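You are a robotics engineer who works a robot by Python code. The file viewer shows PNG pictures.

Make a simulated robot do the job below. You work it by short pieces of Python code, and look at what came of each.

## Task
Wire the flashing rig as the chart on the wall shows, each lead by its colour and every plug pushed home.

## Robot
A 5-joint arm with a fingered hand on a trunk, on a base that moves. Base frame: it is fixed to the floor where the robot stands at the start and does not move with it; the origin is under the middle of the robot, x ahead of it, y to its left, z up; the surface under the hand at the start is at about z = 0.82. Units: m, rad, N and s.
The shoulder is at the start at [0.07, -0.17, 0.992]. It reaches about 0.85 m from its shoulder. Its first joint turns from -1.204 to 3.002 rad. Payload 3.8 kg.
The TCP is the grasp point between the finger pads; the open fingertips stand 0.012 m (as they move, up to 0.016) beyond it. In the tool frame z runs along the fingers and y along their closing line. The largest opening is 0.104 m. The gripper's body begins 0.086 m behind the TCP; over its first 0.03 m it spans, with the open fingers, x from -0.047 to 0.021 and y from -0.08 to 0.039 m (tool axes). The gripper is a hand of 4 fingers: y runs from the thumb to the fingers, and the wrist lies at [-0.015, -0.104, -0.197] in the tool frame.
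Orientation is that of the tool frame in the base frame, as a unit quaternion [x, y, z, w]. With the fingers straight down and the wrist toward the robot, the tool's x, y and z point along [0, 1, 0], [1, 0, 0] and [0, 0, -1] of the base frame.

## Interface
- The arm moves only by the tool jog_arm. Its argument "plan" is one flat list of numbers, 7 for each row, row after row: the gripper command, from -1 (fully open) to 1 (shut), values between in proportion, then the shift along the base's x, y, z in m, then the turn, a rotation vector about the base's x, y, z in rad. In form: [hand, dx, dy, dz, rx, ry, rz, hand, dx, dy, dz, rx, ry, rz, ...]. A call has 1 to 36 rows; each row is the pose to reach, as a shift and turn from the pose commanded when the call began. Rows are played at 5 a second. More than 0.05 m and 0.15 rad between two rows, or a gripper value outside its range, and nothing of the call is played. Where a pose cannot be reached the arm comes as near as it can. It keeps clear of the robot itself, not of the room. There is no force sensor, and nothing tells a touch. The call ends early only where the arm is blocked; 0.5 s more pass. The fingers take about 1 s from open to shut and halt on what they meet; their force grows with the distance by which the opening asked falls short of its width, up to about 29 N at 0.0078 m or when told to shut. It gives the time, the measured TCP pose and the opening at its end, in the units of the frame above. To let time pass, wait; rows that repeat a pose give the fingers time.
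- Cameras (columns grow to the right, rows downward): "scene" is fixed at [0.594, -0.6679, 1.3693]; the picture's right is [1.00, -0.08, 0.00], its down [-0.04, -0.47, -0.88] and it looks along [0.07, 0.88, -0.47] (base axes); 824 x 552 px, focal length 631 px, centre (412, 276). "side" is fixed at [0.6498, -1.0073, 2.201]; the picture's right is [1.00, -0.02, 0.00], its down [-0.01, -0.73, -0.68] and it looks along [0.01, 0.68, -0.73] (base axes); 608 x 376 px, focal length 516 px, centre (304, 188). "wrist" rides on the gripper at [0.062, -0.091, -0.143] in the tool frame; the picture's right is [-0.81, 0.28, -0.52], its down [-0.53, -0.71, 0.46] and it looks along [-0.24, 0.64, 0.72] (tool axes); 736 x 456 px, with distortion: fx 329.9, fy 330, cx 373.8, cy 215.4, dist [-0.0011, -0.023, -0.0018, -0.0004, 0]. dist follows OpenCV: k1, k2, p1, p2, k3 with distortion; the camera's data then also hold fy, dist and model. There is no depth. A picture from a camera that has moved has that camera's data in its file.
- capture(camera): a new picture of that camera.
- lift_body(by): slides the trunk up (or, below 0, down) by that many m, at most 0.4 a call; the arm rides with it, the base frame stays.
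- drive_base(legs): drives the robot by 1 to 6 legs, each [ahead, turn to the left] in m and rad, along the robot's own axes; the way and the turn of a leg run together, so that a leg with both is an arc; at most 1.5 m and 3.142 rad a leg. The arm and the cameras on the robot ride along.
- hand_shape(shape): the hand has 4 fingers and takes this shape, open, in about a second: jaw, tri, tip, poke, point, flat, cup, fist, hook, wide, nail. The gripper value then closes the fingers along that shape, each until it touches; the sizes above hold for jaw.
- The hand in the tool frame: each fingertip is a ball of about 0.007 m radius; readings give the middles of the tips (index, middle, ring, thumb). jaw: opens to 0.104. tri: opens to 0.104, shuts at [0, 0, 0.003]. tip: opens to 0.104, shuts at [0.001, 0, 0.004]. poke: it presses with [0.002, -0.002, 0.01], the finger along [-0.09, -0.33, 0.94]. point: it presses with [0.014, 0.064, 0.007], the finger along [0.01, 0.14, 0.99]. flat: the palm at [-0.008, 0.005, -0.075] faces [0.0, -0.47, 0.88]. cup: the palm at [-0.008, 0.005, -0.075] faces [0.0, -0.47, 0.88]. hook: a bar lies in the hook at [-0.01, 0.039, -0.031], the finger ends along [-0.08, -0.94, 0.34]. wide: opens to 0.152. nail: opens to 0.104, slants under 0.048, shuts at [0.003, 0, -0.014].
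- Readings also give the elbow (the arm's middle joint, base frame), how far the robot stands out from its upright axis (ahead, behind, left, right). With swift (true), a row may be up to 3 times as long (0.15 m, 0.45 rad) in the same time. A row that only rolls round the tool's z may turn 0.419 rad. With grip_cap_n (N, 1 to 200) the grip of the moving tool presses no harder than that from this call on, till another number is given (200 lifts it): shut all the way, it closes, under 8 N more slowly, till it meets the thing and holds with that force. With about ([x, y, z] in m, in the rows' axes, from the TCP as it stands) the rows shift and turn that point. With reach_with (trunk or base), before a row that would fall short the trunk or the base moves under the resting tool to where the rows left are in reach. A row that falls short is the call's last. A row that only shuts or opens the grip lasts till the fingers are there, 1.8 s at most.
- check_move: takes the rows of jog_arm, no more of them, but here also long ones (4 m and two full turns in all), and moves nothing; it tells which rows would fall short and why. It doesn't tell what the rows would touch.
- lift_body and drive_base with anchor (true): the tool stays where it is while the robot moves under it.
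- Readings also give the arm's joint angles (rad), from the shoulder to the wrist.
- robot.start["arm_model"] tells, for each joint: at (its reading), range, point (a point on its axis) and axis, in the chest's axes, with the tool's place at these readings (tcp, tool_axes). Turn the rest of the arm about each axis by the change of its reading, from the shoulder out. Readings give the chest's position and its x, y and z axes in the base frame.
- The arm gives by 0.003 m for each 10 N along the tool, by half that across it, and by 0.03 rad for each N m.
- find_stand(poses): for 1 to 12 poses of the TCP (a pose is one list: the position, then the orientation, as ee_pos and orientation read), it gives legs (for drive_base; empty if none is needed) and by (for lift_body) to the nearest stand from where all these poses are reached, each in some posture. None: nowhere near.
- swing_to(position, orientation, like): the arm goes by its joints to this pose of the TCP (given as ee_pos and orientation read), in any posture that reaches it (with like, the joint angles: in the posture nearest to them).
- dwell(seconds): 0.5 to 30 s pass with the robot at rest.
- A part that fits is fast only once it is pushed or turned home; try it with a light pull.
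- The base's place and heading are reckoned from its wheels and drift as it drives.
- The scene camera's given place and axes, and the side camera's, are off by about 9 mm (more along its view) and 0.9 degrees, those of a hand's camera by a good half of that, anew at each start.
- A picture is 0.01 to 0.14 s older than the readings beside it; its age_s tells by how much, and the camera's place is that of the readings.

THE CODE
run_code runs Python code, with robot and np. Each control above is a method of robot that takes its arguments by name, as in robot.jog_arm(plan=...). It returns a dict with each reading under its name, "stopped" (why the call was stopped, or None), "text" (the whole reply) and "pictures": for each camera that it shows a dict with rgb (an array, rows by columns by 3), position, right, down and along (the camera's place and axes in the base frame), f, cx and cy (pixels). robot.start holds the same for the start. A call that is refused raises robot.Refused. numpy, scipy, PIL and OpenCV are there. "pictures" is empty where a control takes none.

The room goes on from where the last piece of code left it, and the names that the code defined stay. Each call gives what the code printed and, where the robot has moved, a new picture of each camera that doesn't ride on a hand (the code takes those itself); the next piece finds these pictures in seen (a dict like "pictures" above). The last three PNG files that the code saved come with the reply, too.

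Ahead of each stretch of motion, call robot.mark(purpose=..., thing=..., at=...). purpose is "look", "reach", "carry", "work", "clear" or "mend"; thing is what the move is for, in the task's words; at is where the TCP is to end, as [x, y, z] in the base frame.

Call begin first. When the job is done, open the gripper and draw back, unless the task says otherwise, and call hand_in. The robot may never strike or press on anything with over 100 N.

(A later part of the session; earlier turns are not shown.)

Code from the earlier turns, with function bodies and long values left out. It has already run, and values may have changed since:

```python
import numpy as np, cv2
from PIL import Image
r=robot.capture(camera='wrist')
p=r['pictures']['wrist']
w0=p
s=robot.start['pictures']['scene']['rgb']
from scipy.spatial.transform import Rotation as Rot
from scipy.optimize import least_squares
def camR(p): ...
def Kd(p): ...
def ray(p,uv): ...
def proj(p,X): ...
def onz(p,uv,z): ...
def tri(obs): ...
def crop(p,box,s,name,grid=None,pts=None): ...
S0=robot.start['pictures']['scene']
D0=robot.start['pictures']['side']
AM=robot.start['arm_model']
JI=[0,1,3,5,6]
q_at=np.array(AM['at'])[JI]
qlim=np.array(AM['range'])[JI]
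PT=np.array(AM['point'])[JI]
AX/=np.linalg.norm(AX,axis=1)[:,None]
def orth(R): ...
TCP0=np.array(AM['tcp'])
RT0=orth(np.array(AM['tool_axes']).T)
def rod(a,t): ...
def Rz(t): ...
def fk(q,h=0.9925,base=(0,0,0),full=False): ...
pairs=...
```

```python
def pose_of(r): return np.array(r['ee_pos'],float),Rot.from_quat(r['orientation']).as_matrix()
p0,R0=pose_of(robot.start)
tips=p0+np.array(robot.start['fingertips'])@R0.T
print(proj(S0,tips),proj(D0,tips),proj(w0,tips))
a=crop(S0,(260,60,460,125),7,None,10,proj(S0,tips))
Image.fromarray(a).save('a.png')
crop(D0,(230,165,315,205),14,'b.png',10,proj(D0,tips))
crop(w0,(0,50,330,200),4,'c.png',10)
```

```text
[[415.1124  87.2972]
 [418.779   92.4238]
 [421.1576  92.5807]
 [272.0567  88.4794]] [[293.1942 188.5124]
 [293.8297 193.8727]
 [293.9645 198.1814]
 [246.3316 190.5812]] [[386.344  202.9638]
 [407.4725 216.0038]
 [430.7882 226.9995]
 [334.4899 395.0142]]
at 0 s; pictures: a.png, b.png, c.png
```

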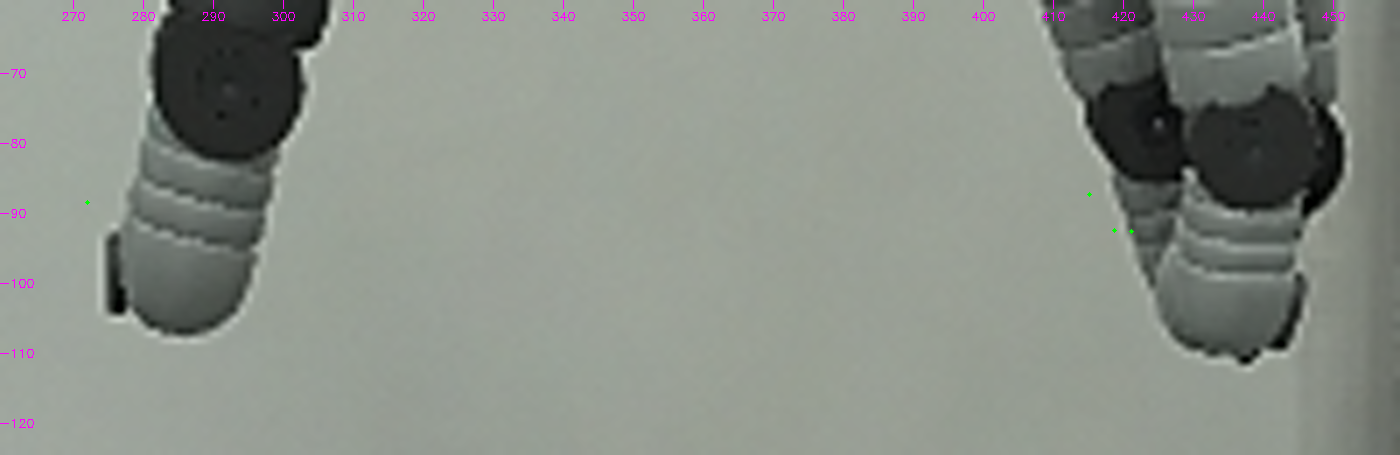

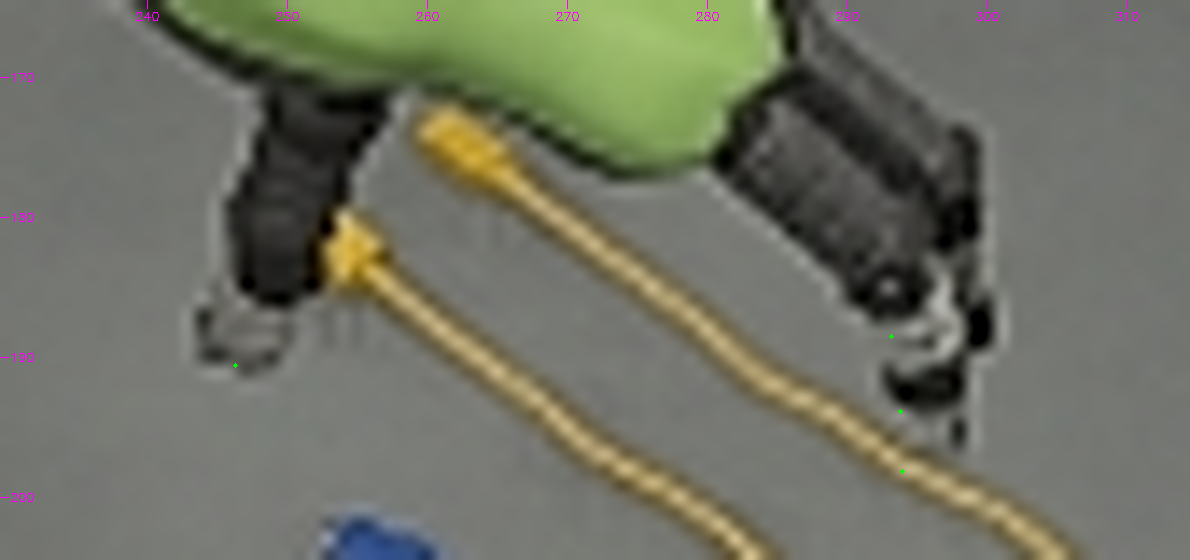

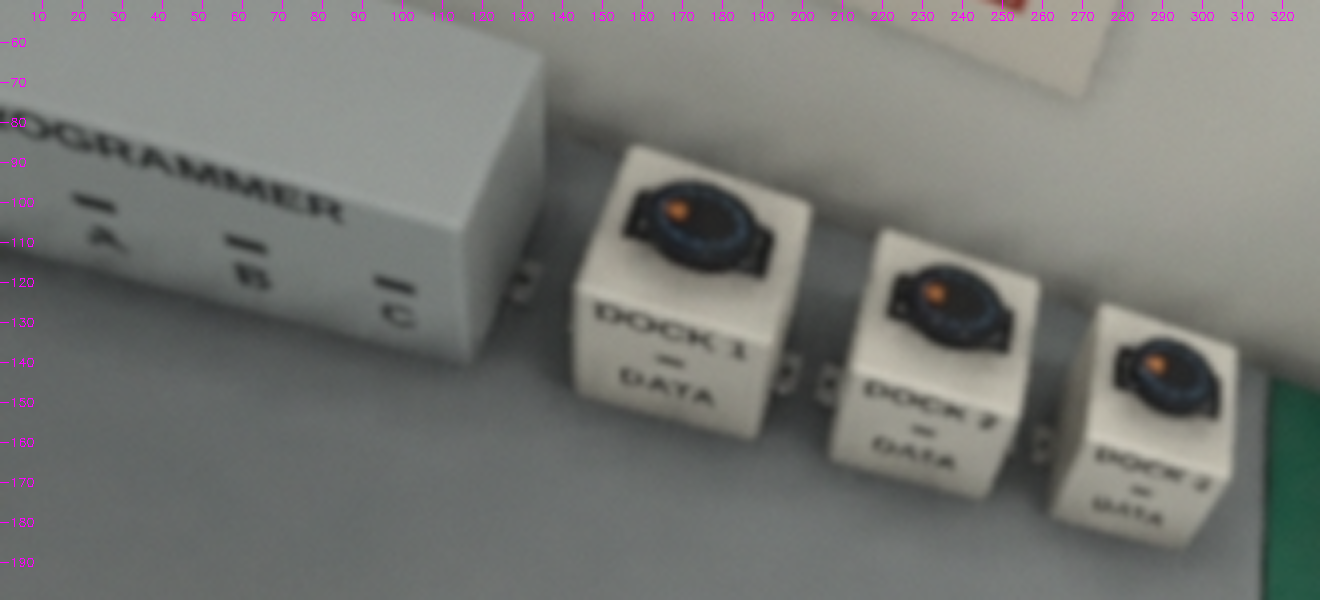

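```python
def adj(p,d):
    q=dict(p); R=camR(p)@Rot.from_rotvec(d[3:6]).as_matrix()
    q['position']=np.array(p['position'])+camR(p)@d[:3]; q['right'],q['down'],q['along']=R.T; return q
OB={'S':{},'D':{},'W':{}}
OB['S']={'sup':dict(FTL=(429.8,208.3),FTR=(451,222.5),BTL=(476,199.3),BTR=(498.7,213.5),FBL=(429.5,248.5),FBR=(449.5,264.2),s0=(438.5,236.5)),
'pr':dict(FTL=(457,228),FTR=(523,274),BTL=(505,217.5),FBL=(455.5,269.3),FBR=(518.5,320),BTR=(576.5,261.5),s0=(462.5,254.4),s1=(479.4,267.3),s2=(494.8,279),s3=(511.4,292)),
'd1':dict(FTL=(537,294.5),FTR=(567,315),FBL=(533.3,332.5),FBR=(562,356),BTR=(613.5,302),BTL=(582,281.3),s0=(549,320.6)),
'd2':dict(FTL=(582,327),FTR=(618,352.5),FBL=(576.3,367.5),FBR=(610.5,395.3),BTR=(666.5,337),BTL=(629,311.7),s0=(595.8,356.6)),
'd3':dict(FTL=(635.5,366.5),FTR=(680.5,399),FBL=(627.3,409),FBR=(669.5,443.3),BTR=(731,378.5),BTL=(686,348.3),BBR=(718.5,422),s0=(652.2,399.8))}
OB['D']={'sup':dict(FTL=(310.7,125.7),FTR=(320,139.5),BTL=(335.3,117.7),BTR=(345.5,130.7),FBL=(310.3,141.5),FBR=(319.7,155)),
'pr':dict(FTL=(322.8,142.7),FTR=(349.2,179.5),FBR=(347.8,195.5),BTL=(348.3,134.5),BTR=(376,170.5),FBL=(322.3,158)),
'd1':dict(FTL=(354,190),FTR=(365,205),BTL=(376.3,182.3),BTR=(387,196.3),FBR=(363.5,218)),
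'd2':dict(FTL=(369.3,211.3),FTR=(380.7,227),BTL=(392,203),BTR=(403.5,218.5),FBR=(378.7,240.3)),
'd3':dict(FTL=(385.3,234),FTR=(397.3,251.3),BTL=(409,225.3),BTR=(421.7,242),FBR=(395,264.3))}
OB['W']={'pr':dict(FTR=(114.5,107),FBR=(117,140.5),BTR=(136,63.5),s1=(23.2,100.3),s2=(61,110.5),s3=(98.2,120.7)),
'd1':dict(FTL=(143,120),FTR=(193.5,134),FBL=(143.3,147.5),FBR=(188.7,159.5),BTL=(157.5,85.5),BTR=(202.7,100),s0=(167,139.8)),
'd2':dict(FTL=(211,141),FTR=(255,152),FBL=(207,164),FBR=(246.5,174.3),BTL=(220.3,106.5),BTR=(259.3,119),s0=(230.2,157.1)),
'd3':dict(FTL=(270,158.5),FTR=(307.7,168.5),FBL=(262.3,178),FBR=(296,186.5),BTL=(274.5,125),BTR=(309.3,135.5),s0=(284.8,172.3))}
BN=['sup','pr','d1','d2','d3']
def boxpt(B,zt,key,socks):
    x,y,yaw,w,dp,h=B
    u=np.array([np.cos(yaw),np.sin(yaw),0]);v=np.array([-np.sin(yaw),np.cos(yaw),0]);o=np.array([x,y,zt])
    if key[0]=='s':
        s=socks[int(key[1])]; return o+v*s[0]+[0,0,s[1]]
    return o+u*(dp if key[0]=='B' else 0)+v*(w/2 if key[2]=='L' else -w/2)+[0,0,h if key[1]=='T' else 0]
def unpack(x):
    d={'S':x[0:6],'D':x[6:12],'W':x[12:18]};zt=x[18];B={n:x[19+6*i:25+6*i] for i,n in enumerate(BN)}
    s=x[49:];so={'sup':[(0,s[0])],'pr':[(s[1+i],s[5]) for i in range(4)],'d1':[(0,s[6])],'d2':[(0,s[6])],'d3':[(0,s[6])]}
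    return d,zt,B,so
PL=dict(rA=((554.5,475.5),(346.5,278.3),(283.3,254.7)),rC=((532.3,501),(336.3,289),(290.3,279.3)))
def res(x,verbose=False):
    d,zt,B,so=unpack(x);C={'S':adj(S0,d['S']),'D':adj(D0,d['D']),'W':adj(w0,d['W'])};r=[]
    for c in C:
        for n,o in OB[c].items():
            e=proj(C[c],[boxpt(B[n],zt,k,so[n]) for k in o])-np.array(list(o.values()))
            r+=list((e/np.array([[.3 if k[0]=='s' else .8] for k in o])).ravel())
            if verbose: print(c,n,np.round(e,1).tolist())
    for n,o in PL.items():
        X=onz(C['S'],o[0],zt+.009); r+=list(proj(C['D'],X)[0]-o[1]); r+=list(proj(C['W'],X)[0]-o[2])
    r+=list((proj(C['S'],tips[3])[0]-(286,98.5))/1)+list((proj(C['S'],tips[2])[0]-(434.7,101))/1.5)+list((proj(C['D'],tips[3])[0]-(247,188))/1)
    for c,k in (('S',1),('D',1),('W',.55)): r+=list(d[c][:3]/(np.array([.005,.005,.009])*k))+list(d[c][3:]/(.0095*k))
    r.append((zt-.82)/.006)
    return np.array(r)
x0=np.r_[np.zeros(18),.82,.73,.43,.38,.07,.1,.08, .8,.28,.38,.2,.11,.08, .86,.11,.38,.07,.07,.07, .9,.02,.38,.07,.07,.07, .94,-.07,.38,.07,.07,.07, .04,.08,.02,-.03,-.08,.04,.04]
sol=least_squares(res,x0,x_scale=.01);res(sol.x,True)
d,zt,B,so=unpack(sol.x);print(d,zt,sol.cost);
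for n in BN: print(n,B[n],np.degrees(B[n][2]),so[n])
SC=adj(S0,d['S']);DC=adj(D0,d['D'])
```

```text
S sup [[-0.6, -0.0], [-0.9, 0.7], [-0.2, 0.0], [-0.2, -0.2], [-0.8, -0.7], [-0.6, 0.2], [0.4, 0.0]]
S pr [[-0.2, -0.3], [-0.3, 0.7], [0.3, 0.1], [-0.2, -0.4], [-0.1, 0.6], [-0.4, -0.4], [0.0, -0.0], [-0.1, -0.1], [0.0, 0.2], [0.2, 0.1]]
S d1 [[-0.3, -1.5], [0.0, 0.4], [-0.7, -0.4], [-0.5, 0.0], [-0.0, -0.2], [-0.4, -0.3], [0.4, 0.3]]
S d2 [[-0.5, -0.9], [-0.1, 0.3], [-0.9, -0.4], [-0.5, 0.2], [0.2, -0.7], [-0.4, -0.0], [0.4, 0.1]]
S d3 [[-0.3, -0.5], [-0.6, -0.3], [-0.8, -0.1], [-0.9, 0.1], [0.5, -0.3], [-0.8, -0.0], [0.2, -0.1], [0.4, 0.2]]
D sup [[-0.3, -0.3], [-0.1, -0.8], [0.4, -0.0], [0.1, -0.1], [0.1, 0.7], [-0.1, 0.5]]
D pr [[0.0, -0.3], [-0.2, -0.0], [-0.1, 0.5], [0.2, -0.2], [0.1, -0.4], [0.1, 1.1]]
D d1 [[0.1, -0.3], [-0.6, -0.5], [0.3, -0.4], [0.3, 0.0], [-0.7, 0.2]]
D d2 [[-0.1, -0.1], [-0.4, 0.1], [0.2, -0.3], [0.4, -0.3], [-0.5, 0.2]]
D d3 [[0.1, 0.4], [0.2, 0.4], [0.4, -0.1], [0.3, -0.1], [-0.2, 0.3]]
W pr [[0.0, 0.1], [0.5, 0.5], [-0.6, -0.1], [0.1, -0.1], [-0.0, -0.1], [-0.1, -0.1]]
W d1 [[-0.0, 1.1], [-1.3, 1.5], [-0.3, -0.0], [-0.6, -0.1], [0.1, -0.3], [-0.2, 0.4], [0.3, -0.3]]
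W d2 [[0.9, 0.2], [-1.0, 1.5], [-0.7, -0.1], [-1.0, -0.2], [0.1, -0.0], [0.0, 0.7], [0.2, -0.2]]
W d3 [[0.8, 0.1], [-0.7, 0.7], [-1.1, 0.2], [-0.6, 0.5], [0.4, -0.1], [-0.6, 0.9], [0.0, -0.3]]
{'S': array([-0.004 , -0.0079,  0.0018,  0.0005, -0.0119, -0.0057]), 'D': array([-0.0002, -0.0003, -0.0062, -0.007 , -0.0016,  0.0125]), 'W': array([ 0.0002,  0.0016, -0.    , -0.0056, -0.0081,  0.0017])} 0.8175605777779106 48.587163269009345
sup [0.7165 0.4645 0.4006 0.0837 0.1085 0.087 ] 22.955017558709894 [(0, np.float64(0.042468426749708424))]
pr [0.7834 0.31   0.3992 0.2085 0.1076 0.0862] 22.871957680107016 [(np.float64(0.08025673909753983), np.float64(0.04159061281629788)), (np.float64(0.021807507038246316), np.float64(0.04159061281629788)), (np.float64(-0.02857014952265702), np.float64(0.04159061281629788)), (np.float64(-0.07903813064765326), np.float64(0.04159061281629788))]
d1 [0.8535 0.1441 0.3956 0.0739 0.0883 0.0723] 22.665227678598832 [(0, np.float64(0.042010487115227944))]
d2 [0.8948 0.047  0.3994 0.0736 0.0884 0.0717] 22.88118745071906 [(0, np.float64(0.042010487115227944))]
d3 [ 0.9359 -0.0502  0.3999  0.0738  0.0894  0.0709] 22.910390387792972 [(0, np.float64(0.042010487115227944))]
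at 0 s; pictures: none, as the robot has not moved
```

```python
YAW=0.3995; ZT=zt
RW=Rz(YAW)  # bench axes -> base
def T(X): return np.asarray(X)@RW
def Ti(X): return np.asarray(X)@RW.T
SOCK={'OUT':boxpt(B['sup'],zt,'s0',so['sup'])}
for i,n in enumerate(['POWER','A','B','C']): SOCK[n]=boxpt(B['pr'],zt,f's{i}',so['pr'])
for n in ['d1','d2','d3']: SOCK[n]=boxpt(B[n],zt,'s0',so[n])
for n in SOCK: print(n,SOCK[n],T(SOCK[n]))
for n,uv in dict(corner=(192,263),edge2=(312,551),leftedge=(400,223),back=(778,435),matfront=(530,551),sign=(712,534)).items(): print(n,T(onz(SC,uv,zt)))
for n,uv in dict(wall1=(0,348),wall2=(225,265),leg=(231,271),leg2=(236,270)).items(): print(n,T(onz(DC,uv,0)))
for n,uv in dict(baseFR=(208,312),baseFL=(178,282),baseF2=(203,353),baseBR=(78,356),baseBL=(130,283)).items(): print(n,(onz(DC,uv,0.15)),(onz(DC,uv,0.25)))
tops=dict(rA=[(541.5,473),(550,467),(568,477.5),(560,484.5)],rC=[(520,497.3),(527.3,492.3),(544.5,504.8),(538,510.5)],
 yA=[(315.3,304),(322.3,301),(313,295.6),(305.8,299.3)],yC=[(336.3,293.7),(341.8,290.8),(332.3,286.7),(327.7,289.6)],
 bA=[(308.3,353),(313.3,348.5),(299.3,344.7),(294,350)],bC=[(324.5,337.3),(328.6,333.8),(315.7,330.2),(311.5,334.3)])
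PLUG={}
for n,c in tops.items():
    X=np.array([onz(SC,uv,zt+.009) for uv in c]); dr=(X[2]+X[3]-X[0]-X[1])/2; wd=(X[1]+X[2]-X[0]-X[3])/2
    PLUG[n]=(X.mean(0),np.arctan2(dr[1],dr[0]))
    print(n,X.mean(0),T(X.mean(0)),np.linalg.norm(dr),np.linalg.norm(wd),np.degrees(PLUG[n][1]),np.degrees(PLUG[n][1]-YAW))
for n,c in dict(k1=[(388.5,239.5),(400.5,235.5)],k2=[(404.5,246),(416.8,242.3)]).items():
    X=np.array([onz(SC,uv,zt+.005) for uv in c]); dr=X[1]-X[0];PLUG[n]=(X.mean(0),np.arctan2(dr[1],dr[0]))
    print(n,X.mean(0),T(X.mean(0)),np.linalg.norm(dr),np.degrees(PLUG[n][1]),np.degrees(PLUG[n][1]-YAW))
def topview(p,z,name=None,u=(.38,1.02),v=(-.55,.36),res=.0008):
    vs=np.arange(v[1],v[0],-res);us=np.arange(u[1],u[0],-res)
    V,U=np.meshgrid(vs,us);X=Ti(np.stack([U,V,np.full_like(U,z)],-1).reshape(-1,3))
    Xc=(X-p['position'])@camR(p);K,dd=Kd(p);n=Xc[:,:2]/Xc[:,2:];r2=(n**2).sum(1,keepdims=True)
    n2=n*(1+dd[0]*r2+dd[1]*r2**2);n2[:,0]+=2*dd[2]*n[:,0]*n[:,1]+dd[3]*(r2[:,0]+2*n[:,0]**2);n2[:,1]+=dd[2]*(r2[:,0]+2*n[:,1]**2)+2*dd[3]*n[:,0]*n[:,1]
    uv=(n2*[K[0,0],K[1,1]]+K[:2,2]);uv[(Xc[:,2]<.01)|(r2[:,0]>2.5)]=-99;uv=uv.reshape(U.shape+(2,)).astype(np.float32)
    im=cv2.remap(p['rgb'],uv[...,0],uv[...,1],cv2.INTER_CUBIC)
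    st=.05 if res>.0003 else .01
    for a in np.arange(np.ceil(v[0]/st)*st,v[1],st):
        x=int((v[1]-a)/res);cv2.line(im,(x,0),(x,8),(255,0,255));cv2.putText(im,f'{a:.2f}',(x-15,20),0,.4,(255,0,255))
    for a in np.arange(np.ceil(u[0]/st)*st,u[1],st):
        y=int((u[1]-a)/res);cv2.line(im,(0,y),(8,y),(255,0,255));cv2.putText(im,f'{a:.2f}',(10,y+4),0,.4,(255,0,255))
    if name: Image.fromarray(im).save(name)
    return im
topview(SC,zt+.004,'a.png');topview(DC,zt+.004,'b.png',u=(.3,1.05),v=(-.9,.4),res=.001);
```

```text
OUT [0.7165 0.4645 0.86  ] [0.8407 0.1492 0.86  ]
POWER [0.7522 0.3839 0.8592] [0.8423 0.0611 0.8592]
A [0.775  0.3301 0.8592] [0.8423 0.0026 0.8592]
B [0.7945 0.2836 0.8592] [ 0.8423 -0.0477  0.8592]
C [0.8142 0.2371 0.8592] [ 0.8423 -0.0982  0.8592]
d1 [0.8535 0.1441 0.8596] [ 0.8424 -0.1993  0.8596]
d2 [0.8948 0.047  0.8596] [ 0.8426 -0.3048  0.8596]
d3 [ 0.9359 -0.0502  0.8596] [ 0.8427 -0.4103  0.8596]
corner [0.3948 0.338  0.8176]
edge2 [ 0.3918 -0.3977  0.8176]
leftedge [0.8438 0.3334 0.8176]
back [ 0.979  -0.4985  0.8176]
matfront [ 0.5933 -0.4988  0.8176]
sign [ 0.7788 -0.5681  0.8176]
wall1 [-0.64    0.3457  0.    ]
wall2 [0.4319 0.3466 0.    ]
leg [0.448  0.2994 0.    ]
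leg2 [0.473  0.2945 0.    ]
baseFR [0.2333 0.1387 0.15  ] [0.2536 0.0828 0.25  ]
baseFL [0.0785 0.2981 0.15  ] [0.1063 0.2344 0.25  ]
baseF2 [ 0.2315 -0.0519  0.15  ] [ 0.2518 -0.0985  0.25  ]
baseBR [-0.2899 -0.0494  0.15  ] [-0.2442 -0.0962  0.25  ]
baseBL [-0.1437  0.2997  0.15  ] [-0.1051  0.2359  0.25  ]
rA [ 0.7904 -0.1363  0.8266] [ 0.6751 -0.433   0.8266] 0.024626223077952897 0.015341634374360794 -47.51415801505631 -70.4038219305327
rC [ 0.7556 -0.1721  0.8266] [ 0.6291 -0.4524  0.8266] 0.02447193915276368 0.011674020794035827 -51.52682856337 -74.4164924788464
yA [0.4826 0.2892 0.8266] [0.5571 0.0787 0.8266] 0.025420422485927425 0.01568421056142164 133.28330484577145 110.39364093029508
yC [0.5163 0.3215 0.8266] [0.6007 0.0953 0.8266] 0.023089332972499776 0.013086081933382957 136.21379518482587 113.32413126934948
bA [0.4775 0.1412 0.8266] [ 0.4948 -0.0557  0.8266] 0.024592151778191552 0.014265288319649776 154.67145729186996 131.78179337639358
bC [0.4996 0.1815 0.8266] [ 0.5309 -0.0271  0.8266] 0.023626687622992172 0.01203463149223135 152.644938351619 129.7552744361426
k1 [0.632  0.5476 0.8226] [0.7952 0.2587 0.8226] 0.03192841446953108 35.47603532962248 12.586371414146099
k2 [0.6638 0.5126 0.8226] [0.8109 0.214  0.8226] 0.030940335755982717 31.524383947388426 8.634720031912039
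at 0 s; pictures: a.png, b.png
```

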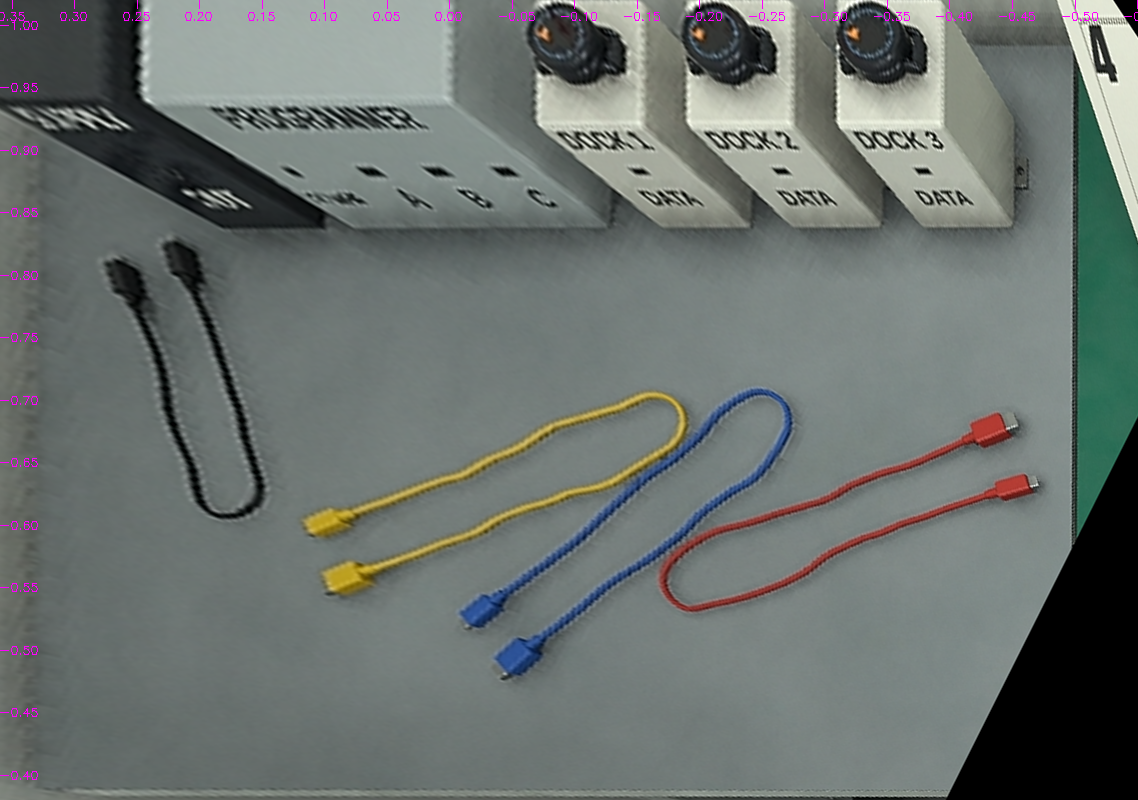

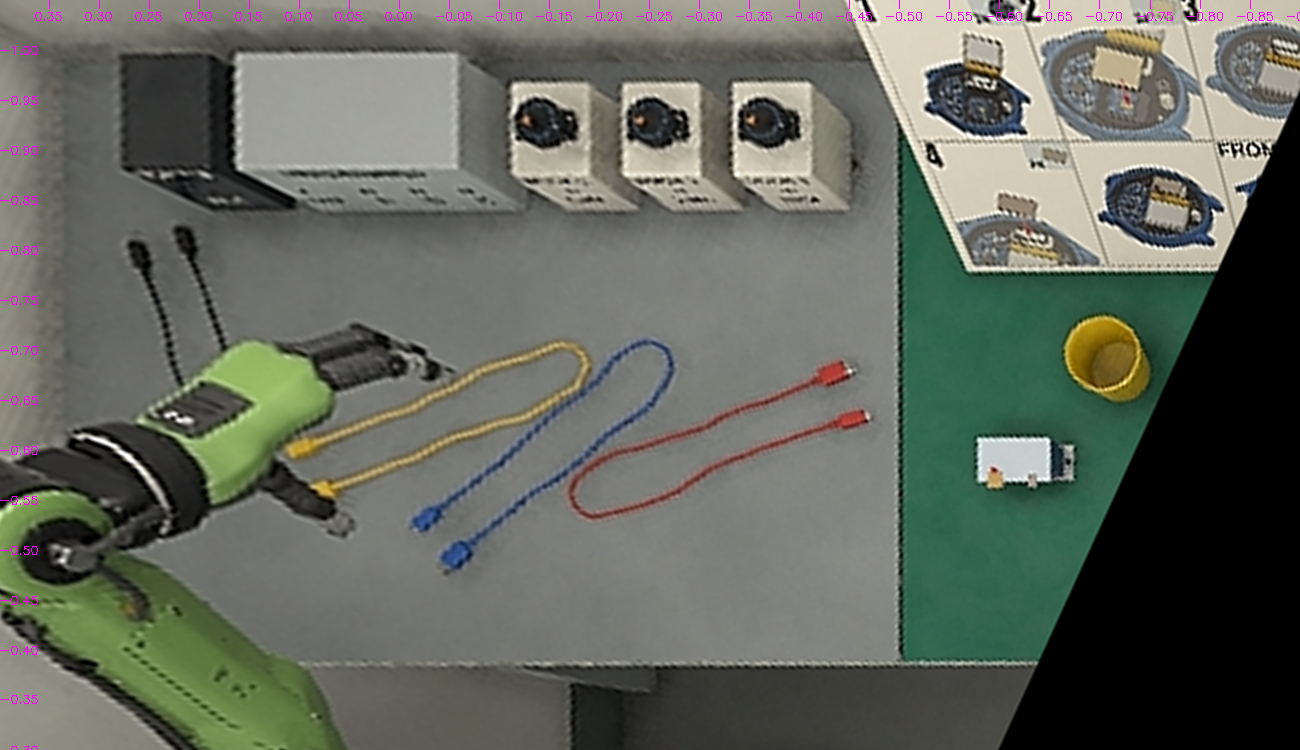

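```python
# zero-pose geometry
_,_,P0,A0=fk(np.zeros(5),h=0,full=True); pz,Rz0=fk(np.zeros(5),h=0)
print(P0,A0,pz,Rz0)
W_T=Rz0.T@(P0[3]-pz); A_T=Rz0.T@A0[4]; print(W_T,A_T)
SH=P0[1].copy(); e1=P0[2]-P0[1]; e2=P0[3]-P0[2]; L1=np.hypot(e1[0],e1[2]);L2=np.hypot(e2[0],e2[2])
o1=np.arctan2(e1[0],-e1[2]);o2=np.arctan2(e2[0],-e2[2]);print(L1,L2,o1,o2)
def graspR(psi,th,s):
    # plug heading psi (base), tilt th, s=+1: tool +x leads
    f=np.array([np.cos(psi),np.sin(psi),0]);dn=np.array([0,0,-1.])
    z=dn*np.cos(th)+f*np.sin(th); x=s*(f*np.cos(th)-dn*np.sin(th)); return np.array([x,np.cross(z,x),z]).T
HS=np.arange(.56,1.481,.01)
def scan(p,R,bases):
    # all (stand, h, q) that reach the pose
    W=p+R@W_T;a=R@A_T;c,s=np.cos(bases[:,2]),np.sin(bases[:,2])
    def loc(v): return np.stack([c*v[...,0]+s*v[...,1],-s*v[...,0]+c*v[...,1],v[...,2]+0*c],-1)
    Wl=loc(np.c_[W[0]-bases[:,0],W[1]-bases[:,1],np.full(len(c),W[2])]);al=loc(a)[:,None,:];xl=loc(R@Rz0.T@A0[3])[:,None,:]
    d=Wl[:,None,:]-SH-np.array([0,0,1.])*HS[None,:,None];D=np.linalg.norm(d,axis=-1);dh=d/D[...,None]
    ok=(D<L1+L2-.002)&(D>.15);al1=np.arccos(np.clip((L1**2+D**2-L2**2)/(2*L1*D),-1,1));be=np.pi-np.arccos(np.clip((L1**2+L2**2-D**2)/(2*L1*L2),-1,1))
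    n0=np.cross(dh,al);n0/=np.linalg.norm(n0,axis=-1,keepdims=True);out=[]
    for sg in (1,-1):
        n=sg*n0;m=np.cross(n,dh);an=-al1-o1
        u0=dh*np.cos(an)[...,None]+m*np.sin(an)[...,None];j2=np.cross(n,u0);g=j2[...,1]
        q1=np.arctan2(j2[...,2],j2[...,0]);q2=np.arctan2(-u0[...,1],-n[...,1]);q4=be+o1-o2
        q6=np.arctan2((al*m).sum(-1),(al*dh).sum(-1))-an-q4;q6=(q6+np.pi)%(2*np.pi)-np.pi
        q7=np.arctan2((np.cross(n,xl)*al).sum(-1),(n*xl).sum(-1))
        i,j=np.nonzero((g[:,:-1]*g[:,1:]<=0)&ok[:,:-1]&ok[:,1:]&(np.abs(g[:,:-1]-g[:,1:])<.3))
        Q=np.stack([q1,q2,q4,q6,q7],-1)[i,j];h=HS[j]
        mg=np.minimum(Q-qlim[:,0],qlim[:,1]-Q).min(1)
        E=SH+L1*(dh*np.cos(al1)[...,None]-m*np.sin(al1)[...,None])[i,j]+np.c_[0*h,0*h,h]
        Ew=np.c_[bases[i,0]+c[i]*E[:,0]-s[i]*E[:,1],bases[i,1]+s[i]*E[:,0]+c[i]*E[:,1],E[:,2]]
        k=mg>0
        out.append(np.c_[i,h,Q,mg,T(Ew)][k])
    return np.concatenate(out)
def stand(u,v,hd): return np.r_[Ti([u,v,0])[:2],hd+YAW]
b=np.array([stand(.18,-.05,-.2)])
R=graspR(YAW,.5,1);p=SOCK['C']-Ti([.02,0,0]);o=scan(p,R,b);print(o)
for r in o: print(fk(r[2:7],r[1],b[0]),p,R)
```

```text
[[ 0.0699 -0.1003  0.0001]
 [ 0.0699 -0.1695  0.0001]
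 [ 0.0995 -0.1695 -0.3395]
 [ 0.0698 -0.1695 -0.6229]
 [ 0.0698 -0.1696 -0.6779]] [[ 0.     -1.      0.0001]
 [-1.     -0.      0.0001]
 [ 0.     -1.      0.0001]
 [ 0.     -1.      0.0001]
 [ 0.     -0.0001 -1.    ]] [ 0.0346 -0.1545 -0.8433] [[ 0.0001  0.7986 -0.6018]
 [ 1.     -0.0001 -0.0001]
 [-0.0001 -0.6018 -0.7986]]
[-0.015  -0.1045 -0.1972] [0.     0.6018 0.7986]
0.34086178871110473 0.2849839408914055 0.0868491671049328 -0.10416587618477942
[]
at 0 s; pictures: none, as the robot has not moved
```

```python
qq=np.array([.7,.6,1.,-1.,.5]);p,R=fk(qq,1.2);print(scan(p,R,np.zeros((1,3))))
GR=np.array([(u,v,hd) for u in (.08,.14,.2) for v in np.arange(-.8,.01,.05) for hd in np.radians(np.arange(-90,91,10))])
BS=np.array([stand(*g) for g in GR])
def good(o):
    if len(o)==0: return o
    E=o[:,8:11]
    k=(o[:,7]>.06)&((E[:,2]>zt+.13)|(E[:,0]<.28))&(E[:,1]<.25)
    return o[k]
def showmap(o,title):
    print(title,len(o))
    m={}
    for r in o:
        g=GR[int(r[0])];m.setdefault((round(g[1],2),int(round(np.degrees(g[2])))),[]).append(r[1])
    for v in np.arange(0,-.81,-.1):
        print(f'{v:5.2f} '+' '.join(f'{np.mean(m[(round(v,2),hd)]):4.2f}' if (round(v,2),hd) in m else '  . ' for hd in range(-90,91,10)))
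print('      '+' '.join(f'{hd:4d}' for hd in range(-90,91,10)))
for th in (0,.5):
  for s in (1,-1):
    for n in ('A','d2'):
        showmap(good(scan(SOCK[n]-Ti([.02,0,0]),graspR(YAW,th,s),BS)),(n,th,s))
```

```text
[[ 0.      0.95    1.1371  0.646   1.1319 -1.4905  0.2444  0.5166  0.1573 -0.4722  0.8635]
 [ 0.      1.19    0.7135  0.6002  1.0223 -1.0274  0.4834  0.9798  0.1119 -0.4397  0.9963]]
       -90  -80  -70  -60  -50  -40  -30  -20  -10    0   10   20   30   40   50   60   70   80   90
('A', 0, 1) 6
 0.00   .    .    .    .    .    .    .    .    .    .    .    .    .    .    .  1.30   .    .    . 
-0.10   .    .    .    .    .    .    .    .    .    .    .    .    .    .    .    .    .    .    . 
-0.20   .    .    .    .    .    .    .    .    .    .    .    .    .    .    .    .  1.37   .    . 
-0.30   .    .    .    .    .    .    .    .    .    .    .    .    .    .    .    .    .  1.31   . 
-0.40   .    .    .    .    .    .    .    .    .    .    .    .    .    .    .    .    .    .    . 
-0.50   .    .    .    .    .    .    .    .    .    .    .    .    .    .    .    .    .    .    . 
-0.60   .    .    .    .    .    .    .    .    .    .    .    .    .    .    .    .    .    .    . 
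-0.70   .    .    .    .    .    .    .    .    .    .    .    .    .    .    .    .    .    .    . 
-0.80   .    .    .    .    .    .    .    .    .    .    .    .    .    .    .    .    .    .    . 
('d2', 0, 1) 22
 0.00   .    .    .    .    .    .    .    .    .    .    .    .  1.31 1.27   .    .    .    .    . 
-0.10   .    .    .    .    .    .    .    .    .    .    .    .    .  1.40   .    .    .    .    . 
-0.20   .    .    .    .    .    .    .    .    .    .    .    .    .    .  1.39   .    .    .    . 
-0.30   .    .    .    .    .    .    .    .    .    .    .    .    .    .    .  1.31   .    .    . 
-0.40   .    .    .    .    .    .    .    .    .    .    .    .    .    .    .  1.37   .    .    . 
-0.50   .    .    .    .    .    .    .    .    .    .    .    .    .    .    .    .  1.38   .    . 
-0.60   .    .    .    .    .    .    .    .    .    .    .    .    .    .    .    .    .  1.32   . 
-0.70   .    .    .    .    .    .    .    .    .    .    .    .    .    .    .    .    .    .    . 
-0.80   .    .    .    .    .    .    .    .    .    .    .    .    .    .    .    .    .    .    . 
('A', 0, -1) 118
 0.00   .    .    .    .    .    .    .    .    .    .    .    .    .  1.00 1.08 1.24 1.29 1.31 1.37
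-0.10   .    .    .    .    .    .    .    .    .    .    .    .    .    .  1.00 1.19 1.26 1.30 1.33
-0.20   .    .    .    .    .    .    .    .    .    .    .    .    .    .  0.98 1.14 1.20 1.26 1.30
-0.30   .    .    .    .    .    .    .    .    .    .    .    .    .    .    .  1.01 1.14 1.18 1.24
-0.40   .    .    .    .    .    .    .    .    .    .    .    .    .    .    .    .  1.02 1.12 1.20
-0.50   .    .    .    .    .    .    .    .    .    .    .    .    .    .    .    .    .  0.91 1.12
-0.60   .    .    .    .    .    .    .    .    .    .    .    .    .    .    .    .    .    .    . 
-0.70   .    .    .    .    .    .    .    .    .    .    .    .    .    .    .    .    .    .    . 
-0.80   .    .    .    .    .    .    .    .    .    .    .    .    .    .    .    .    .    .    . 
('d2', 0, -1) 182
 0.00   .    .    .    .    .    .    .    .    .    .    .  0.96 1.16 1.21 1.23   .    .    .    . 
-0.10   .    .    .    .    .    .    .    .    .    .    .    .  1.02 1.20 1.24 1.27 1.32   .    . 
-0.20   .    .    .    .    .    .    .    .    .    .    .    .  0.94 1.18 1.20 1.25 1.32 1.37   . 
-0.30   .    .    .    .    .    .    .    .    .    .    .    .    .  1.00 1.17 1.24 1.29 1.35 1.40
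-0.40   .    .    .    .    .    .    .    .    .    .    .    .    .    .  1.00 1.20 1.26 1.31 1.37
-0.50   .    .    .    .    .    .    .    .    .    .    .    .    .    .  1.01 1.04 1.20 1.27 1.31
-0.60   .    .    .    .    .    .    .    .    .    .    .    .    .    .    .  1.03 1.15 1.19 1.25
-0.70   .    .    .    .    .    .    .    .    .    .    .    .    .    .    .    .  1.03 1.13 1.21
-0.80   .    .    .    .    .    .    .    .    .    .    .    .    .    .    .    .    .  0.92 1.13
('A', 0.5, 1) 23
 0.00   .    .    .    .    .    .    .    .    .    .    .    .    .    .    .  1.31 1.43   .    . 
-0.10   .    .    .    .    .    .    .    .    .    .    .    .    .    .    .    .  1.33 1.46   . 
-0.20   .    .    .    .    .    .    .    .    .    .    .    .    .    .    .    .    .  1.33   . 
-0.30   .    .    .    .    .    .    .    .    .    .    .    .    .    .    .    .    .    .  1.30
-0.40   .    .    .    .    .    .    .    .    .    .    .    .    .    .    .    .    .    .    . 
-0.50   .    .    .    .    .    .    .    .    .    .    .    .    .    .    .    .    .    .    . 
-0.60   .    .    .    .    .    .    .    .    .    .    .    .    .    .    .    .    .    .    . 
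-0.70   .    .    .    .    .    .    .    .    .    .    .    .    .    .    .    .    .    .    . 
-0.80   .    .    .    .    .    .    .    .    .    .    .    .    .    .    .    .    .    .    . 
('d2', 0.5, 1) 62
 0.00   .    .    .    .    .    .    .    .    .    .    .    .  1.27 1.38 1.46   .    .    .    . 
-0.10   .    .    .    .    .    .    .    .    .    .    .    .    .  1.29 1.40   .    .    .    . 
-0.20   .    .    .    .    .    .    .    .    .    .    .    .    .    .  1.30 1.42   .    .    . 
-0.30   .    .    .    .    .    .    .    .    .    .    .    .    .    .    .  1.32 1.44   .    . 
-0.40   .    .    .    .    .    .    .    .    .    .    .    .    .    .    .    .  1.34 1.46   . 
-0.50   .    .    .    .    .    .    .    .    .    .    .    .    .    .    .    .    .  1.35   . 
-0.60   .    .    .    .    .    .    .    .    .    .    .    .    .    .    .    .    .    .  1.32
-0.70   .    .    .    .    .    .    .    .    .    .    .    .    .    .    .    .    .    .    . 
-0.80   .    .    .    .    .    .    .    .    .    .    .    .    .    .    .    .    .    .    . 
('A', 0.5, -1) 125
 0.00   .    .    .    .    .    .    .    .    .    .    .    .  1.03 1.13 1.24 1.32 1.40 1.42   . 
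-0.10   .    .    .    .    .    .    .    .    .    .    .    .    .  1.04 1.15 1.25 1.34 1.39 1.40
-0.20   .    .    .    .    .    .    .    .    .    .    .    .    .    .  1.04 1.16 1.25 1.34 1.40
-0.30   .    .    .    .    .    .    .    .    .    .    .    .    .    .    .  1.07 1.17 1.24 1.33
-0.40   .    .    .    .    .    .    .    .    .    .    .    .    .    .    .    .  1.10 1.17 1.23
-0.50   .    .    .    .    .    .    .    .    .    .    .    .    .    .    .    .    .  1.08 1.14
-0.60   .    .    .    .    .    .    .    .    .    .    .    .    .    .    .    .    .    .    . 
-0.70   .    .    .    .    .    .    .    .    .    .    .    .    .    .    .    .    .    .    . 
-0.80   .    .    .    .    .    .    .    .    .    .    .    .    .    .    .    .    .    .    . 
('d2', 0.5, -1) 225
 0.00   .    .    .    .    .    .    .    .    .    .    .  1.00 1.08 1.23 1.27   .    .    .    . 
-0.10   .    .    .    .    .    .    .    .    .    .    .  0.90 1.05 1.24 1.31 1.36   .    .    . 
-0.20   .    .    .    .    .    .    .    .    .    .    .  0.91 1.01 1.21 1.30 1.36 1.41   .  1.44
-0.30   .    .    .    .    .    .    .    .    .    .    .    .  0.98 1.13 1.24 1.33 1.40 1.42   . 
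-0.40   .    .    .    .    .    .    .    .    .    .    .    .    .  1.05 1.15 1.25 1.34 1.40 1.40
-0.50   .    .    .    .    .    .    .    .    .    .    .    .    .    .  1.05 1.16 1.25 1.35 1.41
-0.60   .    .    .    .    .    .    .    .    .    .    .    .    .    .    .  1.08 1.17 1.25 1.34
-0.70   .    .    .    .    .    .    .    .    .    .    .    .    .    .    .    .  1.10 1.17 1.23
-0.80   .    .    .    .    .    .    .    .    .    .    .    .    .    .    .    .    .  1.08 1.16
at 0 s; pictures: none, as the robot has not moved
```

```python
GR=np.array([(u,v,hd) for u in (.12,.16,.2,.24,.28,.32) for v in np.arange(-.7,.01,.05) for hd in np.radians(np.arange(-60,121,7.5))])
BS=np.array([stand(*g) for g in GR])
# column (x -.25..-.07, y +-.12) must stay off the bench edge
def colok(g):
    c=np.array([[-.25,.12],[-.25,-.12],[-.07,.12],[-.07,-.12]]);return (g[0]+c[:,0]*np.cos(g[2])-c[:,1]*np.sin(g[2])).max()<.355
k=np.array([colok(g) for g in GR]);GR=GR[k];BS=BS[k];print(len(GR))
def good2(o,p,R):
    o=good(o)
    if len(o)==0: return o
    W=T(p+R@W_T)
    if W[1]>.275: return o[:0]
    g=GR[o[:,0].astype(int)];b=BS[o[:,0].astype(int)]
    k=(o[:,1]>1.05)|(g[:,0]<.13)
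    # wrist and tool clear of chest
    for X in (p,p+R@W_T):
        dx=X[:2]-b[:,:2];lx=dx[:,0]*np.cos(b[:,2])+dx[:,1]*np.sin(b[:,2]);ly=-dx[:,0]*np.sin(b[:,2])+dx[:,1]*np.cos(b[:,2])
        k&=~((lx<.22)&(np.abs(ly)<.21)&((X[2]>o[:,1]-.25)|(lx<.03)))
    return o[k]
TARGET=dict(yA='C',yC='d2',bA='A',bC='d1',rA='B',rC='d3',k1='OUT',k2='POWER')
FE={}
for thd in (0,15,30,45):
  th=np.radians(thd)
  for s in (1,-1):
    row=[]
    for n,t in TARGET.items():
        p=PLUG[n][0];R=graspR(PLUG[n][1],th,s);FE[n,thd,s]=good2(scan(p,R,BS),p,R)
        p=SOCK[t]-Ti([.02,0,0]);R=graspR(YAW,th,s);FE[t,thd,s]=good2(scan(p,R,BS),p,R)
        a=set(FE[n,thd,s][:,0]);b_=set(FE[t,thd,s][:,0]);row.append(f'{n}:{len(a)}/{len(b_)}/{len(a&b_)}')
    print(thd,s,' '.join(row))
```

```text
1770
0 1 yA:68/24/1 yC:86/56/0 bA:59/12/0 bC:80/37/6 rA:10/17/0 rC:9/80/0 k1:0/7/0 k2:0/11/0
0 -1 yA:14/331/11 yC:8/417/6 bA:5/258/1 bC:4/396/4 rA:386/293/43 rC:336/394/122 k1:86/158/82 k2:104/215/94
15 1 yA:84/47/12 yC:105/91/4 bA:100/31/5 bC:124/64/20 rA:10/37/0 rC:12/122/1 k1:0/17/0 k2:0/27/0
15 -1 yA:37/380/36 yC:25/498/18 bA:15/298/12 bC:12/453/11 rA:297/338/46 rC:241/504/106 k1:116/196/110 k2:141/253/123
30 1 yA:81/53/28 yC:109/127/26 bA:125/35/12 bC:137/83/59 rA:10/44/0 rC:12/175/1 k1:0/17/0 k2:0/27/0
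30 -1 yA:80/338/57 yC:65/464/26 bA:45/262/32 bC:46/414/32 rA:183/298/41 rC:153/476/41 k1:137/173/110 k2:160/226/114
45 1 yA:92/28/3 yC:117/115/33 bA:168/15/2 bC:187/66/37 rA:29/20/0 rC:29/154/14 k1:0/3/0 k2:0/8/0
45 -1 yA:105/222/20 yC:98/324/11 bA:64/176/49 bC:66/278/15 rA:116/197/32 rC:85/347/9 k1:109/122/51 k2:118/149/42
at 0 s; pictures: none, as the robot has not moved
```

```python
def listing(n,thd,s,mx=8):
    a=FE[n,thd,s];b=FE[TARGET[n],thd,s];L=[]
    for i in set(a[:,0])&set(b[:,0]):
        for ra in a[a[:,0]==i]:
            for rb in b[b[:,0]==i]:
                L.append((min(ra[7],rb[7]),i,ra,rb))
    L.sort(key=lambda t:-t[0]);print('==',n,thd,s)
    for m,i,ra,rb in L[:mx]:
        g=GR[int(i)];print(f'{g[0]:.2f} {g[1]:.2f} {np.degrees(g[2]):.0f} m{m:.2f} h {ra[1]:.2f}>{rb[1]:.2f}',np.round(ra[2:7],2),np.round(rb[2:7],2))
for n in ('yA','yC','bA','bC'): listing(n,30,1)
listing('rC',45,1)
for n in ('rA','rC','k1','k2'): listing(n,15,-1,5)
for n in ('rA','rC'):
    for r in FE[n,30,1]: print(n,GR[int(r[0])]*[1,1,57.3],np.round(r[1:8],2))
```

```text
== yA 30 1
0.12 0.00 53 m0.37 h 1.28>1.33 [-0.78  0.92  2.14 -0.55  1.66] [-0.02  0.78  1.39 -1.6   2.58]
0.16 0.00 53 m0.32 h 1.30>1.33 [-0.79  0.71  2.16 -0.55  1.46] [-0.13  0.76  1.56 -1.69  2.65]
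0.12 -0.05 60 m0.32 h 1.34>1.37 [-0.67  0.67  1.95 -0.49  1.5 ] [-0.03  0.75  1.24 -1.54  2.69]
0.12 0.00 60 m0.29 h 1.42>1.41 [-0.65  0.55  1.62 -0.18  1.39] [-0.08  0.74  1.09 -1.35  2.71]
0.12 -0.15 68 m0.28 h 1.32>1.35 [-0.53  0.62  1.98 -0.71  1.53] [ 0.06  0.74  1.22 -1.67  2.72]
0.12 -0.25 75 m0.26 h 1.31>1.33 [-0.36  0.6   1.91 -0.86  1.57] [ 0.19  0.74  1.11 -1.74  2.74]
0.12 -0.40 90 m0.26 h 1.32>1.30 [-0.3   0.84  1.62 -0.87  1.99] [ 0.44  0.82  0.69 -1.69  2.75]
0.20 0.00 53 m0.25 h 1.33>1.33 [-0.8   0.5   2.11 -0.5   1.24] [-0.24  0.75  1.7  -1.76  2.72]
== yC 30 1
0.12 0.00 53 m0.35 h 1.23>1.45 [-0.79  1.27  2.17 -0.52  1.98] [-0.04  0.78  0.58 -0.77  2.57]
0.16 0.00 53 m0.27 h 1.24>1.46 [-0.8   1.11  2.24 -0.6   1.82] [-0.22  0.76  0.82 -0.87  2.69]
0.12 -0.10 60 m0.22 h 1.17>1.46 [-0.76  1.58  2.29 -0.75  2.38] [-0.1   0.74  0.73 -0.96  2.7 ]
0.16 -0.35 68 m0.20 h 1.38>1.37 [ 0.15  0.18  1.29 -0.65  1.01] [-0.05  0.7   1.33 -1.71  2.8 ]
0.12 -0.05 53 m0.20 h 1.16>1.44 [-0.76  1.63  2.32 -0.69  2.34] [-0.09  0.77  0.81 -0.97  2.62]
0.12 0.00 45 m0.19 h 1.15>1.41 [-0.76  1.69  2.33 -0.6   2.31] [-0.05  0.79  0.9  -1.    2.49]
0.16 -0.45 75 m0.19 h 1.26>1.35 [ 0.34  0.24  1.44 -1.01  1.08] [ 0.08  0.7   1.24 -1.8   2.82]
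0.20 0.00 53 m0.16 h 1.25>1.47 [-0.81  0.92  2.3  -0.66  1.63] [-0.39  0.75  0.98 -0.93  2.84]
== bA 30 1
0.12 -0.15 75 m0.26 h 1.45>1.33 [-0.79  0.53  1.46  0.14  1.29] [ 0.19  0.74  1.1  -1.74  2.74]
0.12 -0.05 68 m0.23 h 1.43>1.35 [-0.92  0.62  1.47  0.29  1.28] [ 0.06  0.74  1.22 -1.67  2.72]
0.12 0.00 68 m0.21 h 1.44>1.41 [-0.94  0.6   1.31  0.46  1.26] [-0.    0.71  1.03 -1.44  2.77]
0.16 -0.05 68 m0.19 h 1.43>1.36 [-0.96  0.53  1.54  0.26  1.2 ] [-0.04  0.7   1.36 -1.74  2.79]
0.16 -0.15 75 m0.18 h 1.46>1.34 [-0.8   0.43  1.49  0.12  1.19] [ 0.1   0.7   1.26 -1.83  2.81]
0.16 0.00 68 m0.16 h 1.45>1.41 [-0.95  0.52  1.34  0.45  1.18] [-0.11  0.69  1.22 -1.54  2.84]
0.20 -0.05 68 m0.15 h 1.43>1.35 [-0.99  0.45  1.59  0.23  1.11] [-0.12  0.69  1.54 -1.86  2.85]
0.12 0.00 60 m0.15 h 1.40>1.30 [-1.    0.74  1.55  0.32  1.3 ] [ 0.06  0.77  1.42 -1.78  2.62]
== bC 30 1
0.12 -0.15 60 m0.28 h 1.27>1.37 [-0.87  1.09  2.13 -0.36  1.68] [-0.03  0.75  1.24 -1.54  2.68]
0.16 -0.15 60 m0.25 h 1.27>1.37 [-0.9   0.97  2.22 -0.44  1.56] [-0.14  0.73  1.42 -1.63  2.75]
0.12 -0.10 60 m0.25 h 1.33>1.41 [-0.9   0.93  1.92 -0.14  1.52] [-0.08  0.74  1.09 -1.35  2.71]
0.12 -0.10 53 m0.24 h 1.26>1.33 [-0.91  1.19  2.15 -0.28  1.68] [-0.02  0.78  1.39 -1.6   2.58]
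0.12 -0.25 68 m0.23 h 1.21>1.36 [-0.79  1.29  2.28 -0.62  1.99] [ 0.06  0.73  1.18 -1.64  2.73]
0.12 -0.20 68 m0.23 h 1.29>1.41 [-0.82  0.98  2.07 -0.4   1.67] [-0.01  0.71  1.03 -1.44  2.77]
0.12 -0.35 75 m0.22 h 1.16>1.33 [-0.77  1.66  2.29 -0.74  2.44] [ 0.18  0.74  1.11 -1.74  2.74]
0.12 -0.05 45 m0.22 h 1.25>1.28 [-0.93  1.3   2.14 -0.2   1.69] [ 0.03  0.8   1.52 -1.67  2.44]
== rC 45 1
0.12 -0.20 45 m0.17 h 1.42>1.26 [ 0.23  0.51  0.59 -1.73 -2.72] [-0.27  0.98  1.63 -1.5   2.84]
0.28 0.00 30 m0.14 h 1.45>1.27 [-0.18  0.54  0.92 -1.56 -2.77] [-1.01  1.39  1.86 -1.21 -2.81]
0.16 -0.25 45 m0.14 h 1.43>1.22 [ 0.14  0.42  0.8  -1.86 -2.62] [-0.28  0.98  1.89 -1.76  2.84]
0.12 -0.10 38 m0.14 h 1.38>1.27 [ 0.14  0.6   0.8  -1.79 -2.86] [-0.26  1.    1.5  -1.27  2.76]
0.20 -0.05 30 m0.13 h 1.38>1.26 [-0.07  0.59  1.13 -1.87 -2.85] [-0.46  1.08  1.74 -1.3   2.87]
0.32 -0.15 38 m0.11 h 1.44>1.23 [-0.34  0.37  1.32 -1.89 -2.54] [-0.91  1.24  2.29 -1.76 -2.9 ]
0.16 -0.10 38 m0.10 h 1.42>1.28 [ 0.08  0.55  0.76 -1.71 -2.79] [-0.43  1.04  1.63 -1.31  2.91]
0.32 0.00 22 m0.09 h 1.39>1.25 [-0.34  0.57  1.38 -1.83 -2.78] [-1.06  1.54  2.01 -1.31 -2.75]
== rA 15 -1
0.24 0.00 30 m0.43 h 1.46>1.14 [-0.63  0.8   1.02  0.11  0.73] [-0.71  2.14  1.91  0.2   1.19]
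0.12 -0.10 45 m0.41 h 1.47>1.11 [-0.51  0.77  0.88  0.01  0.87] [-0.75  2.12  1.49  0.43  1.37]
0.16 -0.05 38 m0.40 h 1.44>1.11 [-0.63  0.86  1.07 -0.02  0.89] [-0.71  2.16  1.64  0.38  1.32]
0.12 0.00 38 m0.38 h 1.37>1.10 [-0.77  1.08  1.08  0.07  1.14] [-0.74  2.11  1.42  0.59  1.26]
0.16 0.00 38 m0.37 h 1.42>1.16 [-0.68  0.92  0.96  0.12  0.96] [-0.78  2.02  1.58  0.4   1.16]
== rC 15 -1
0.12 -0.25 30 m0.43 h 1.40>1.06 [-0.42  0.64  1.67 -0.75  0.6 ] [-0.72  2.13  1.24  0.85  1.18]
0.16 -0.70 105 m0.42 h 1.44>1.41 [-0.61  0.68  1.53 -1.24  1.76] [-0.73  1.01  0.74  0.4   1.03]
0.12 -0.35 38 m0.40 h 1.30>1.11 [-0.37  0.56  2.09 -1.21  0.55] [-0.75  2.08  1.4   0.6   1.23]
0.12 -0.65 105 m0.40 h 1.46>1.38 [-0.7   0.7   1.4  -1.05  1.84] [-0.75  1.01  0.57  0.61  1.03]
0.32 -0.15 7 m0.40 h 1.38>1.13 [-0.72  0.61  1.96 -0.6   0.33] [-0.72  2.17  1.81  0.54  0.91]
== k1 15 -1
0.12 -0.05 105 m0.34 h 1.32>1.39 [-0.81  1.13  0.71  0.62  0.99] [-0.74  0.95  0.51  0.68  0.96]
0.16 -0.10 105 m0.32 h 1.32>1.43 [-0.83  1.19  0.95  0.39  1.05] [-0.7   0.93  0.65  0.48  0.94]
0.20 -0.05 98 m0.32 h 1.35>1.46 [-0.83  1.16  1.19  0.21  0.93] [-0.71  0.88  0.9   0.33  0.8 ]
0.16 0.00 98 m0.32 h 1.35>1.44 [-0.83  1.11  1.02  0.41  0.88] [-0.72  0.89  0.7   0.54  0.81]
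0.12 -0.10 105 m0.32 h 1.29>1.38 [-0.84  1.24  0.77  0.56  1.1 ] [-0.76  1.02  0.59  0.58  1.04]
== k2 15 -1
0.16 -0.15 105 m0.32 h 1.31>1.44 [-0.83  1.21  0.92  0.38  1.13] [-0.67  0.88  0.54  0.58  0.88]
0.20 0.00 90 m0.31 h 1.36>1.47 [-0.84  1.12  1.23  0.23  0.84] [-0.73  0.82  0.77  0.55  0.64]
0.16 0.00 90 m0.31 h 1.34>1.44 [-0.84  1.18  1.09  0.36  0.9 ] [-0.74  0.9   0.66  0.65  0.72]
0.16 -0.10 98 m0.30 h 1.31>1.44 [-0.85  1.26  1.07  0.32  1.07] [-0.71  0.91  0.68  0.54  0.82]
0.20 -0.05 90 m0.30 h 1.33>1.46 [-0.85  1.24  1.31  0.15  0.96] [-0.75  0.88  0.92  0.4   0.7 ]
rA [ 0.12   -0.35   45.0033] [ 1.39  0.5   0.39  0.59 -1.88 -2.85  0.13]
rA [ 0.16   -0.35   45.0033] [ 1.43  0.43  0.34  0.6  -1.81 -2.8   0.2 ]
rA [ 0.16   -0.25   37.5028] [ 1.4   0.29  0.41  0.9  -1.93 -2.93  0.07]
rA [ 0.2    -0.25   37.5028] [ 1.44  0.21  0.36  0.88 -1.85 -2.87  0.13]
rA [ 0.2    -0.2    37.5028] [ 1.47  0.25  0.4   0.63 -1.63 -2.92  0.08]
rA [ 0.24   -0.25   37.5028] [ 1.46  0.11  0.32  0.96 -1.83 -2.82  0.18]
rA [ 0.28   -0.25   37.5028] [ 1.47  0.01  0.28  1.07 -1.84 -2.77  0.17]
rA [ 0.28   -0.15   30.0022] [ 1.45 -0.05  0.38  1.15 -1.83 -2.92  0.08]
rA [ 0.32   -0.25   37.5028] [ 1.47 -0.11  0.25  1.21 -1.87 -2.73  0.13]
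rA [ 0.32   -0.15   30.0022] [ 1.46 -0.15  0.35  1.23 -1.82 -2.87  0.13]
rC [ 0.12   -0.45   45.0033] [ 1.4   0.55  0.25  0.56 -1.91 -2.67  0.09]
rC [ 0.12   -0.3    37.5028] [ 1.41  0.36  0.36  0.77 -1.91 -2.84  0.1 ]
rC [ 0.16   -0.3    37.5028] [ 1.44  0.27  0.31  0.83 -1.87 -2.8   0.14]
rC [ 0.16   -0.25   37.5028] [ 1.47  0.31  0.36  0.59 -1.66 -2.85  0.15]
rC [ 0.2    -0.45   45.0033] [ 1.46  0.38  0.15  0.65 -1.83 -2.57  0.18]
rC [ 0.2    -0.3    37.5028] [ 1.47  0.19  0.27  0.84 -1.81 -2.75  0.2 ]
rC [ 0.2    -0.2    30.0022] [ 1.43  0.09  0.37  1.08 -1.91 -2.9   0.09]
rC [ 0.24   -0.45   45.0033] [ 1.47  0.26  0.11  0.8  -1.87 -2.52  0.14]
rC [ 0.24   -0.2    30.0022] [ 1.45 -0.01  0.33  1.14 -1.88 -2.85  0.13]
rC [ 0.28   -0.2    30.0022] [ 1.46 -0.11  0.31  1.23 -1.87 -2.81  0.14]
rC [ 0.32   -0.2    30.0022] [ 1.46 -0.22  0.28  1.34 -1.88 -2.76  0.12]
rC [ 0.32   -0.1    22.5017] [ 1.46 -0.2   0.39  1.26 -1.77 -2.92  0.08]
at 0 s; pictures: none, as the robot has not moved
```

```python
robot.mark(purpose='reach',thing='yellow lead, small plug',at=[float(v) for v in PLUG['yC'][0]])
r=robot.hand_shape(shape='tip');print(r['text'])
def cap(c): 
    return robot.capture(camera=c)['pictures'][c]
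s=cap('scene');w=cap('wrist');dd=cap('side')
crop(s,(240,0,480,125),6,'a.png',10)
crop(w,(250,100,736,456),3,'b.png',20)
crop(dd,(220,130,320,210),12,'c.png',10);
```

```text
t: 0.9
ee_pos: [0.5808, -0.1442, 1.2654]
orientation: [0.707, 0.707, -0.001, -0.001]
finger_gap: 0.1029
shape: tip
fingertips: [[0.0004, 0.058, 0.0033], [-0.0098, -0.0047, -0.042], [-0.0258, -0.0068, -0.0499], [-0.0004, -0.0581, 0.0016]]
joint angles: [2.241, -0.016, 0.0, 0.414, 0.0, -2.011, 0.016]
elbow: [0.3168, -0.1619, 1.2247]
trunk travel left (down, up): [-0.445, 0.495]
robot x, y, heading: [-0.0002, 0.0062, -0.002]
stands out: [0.647, 0.272, 0.309, 0.309]
chest position: [-0.0004, 0.0004, 0.9925]
chest axes: [[1.0, 0.0, 0.0], [0.0, 1.0, 0.0001], [0.0, -0.0001, 1.0]]
at 1 s; pictures: scene, side, a.png, b.png, c.png
```

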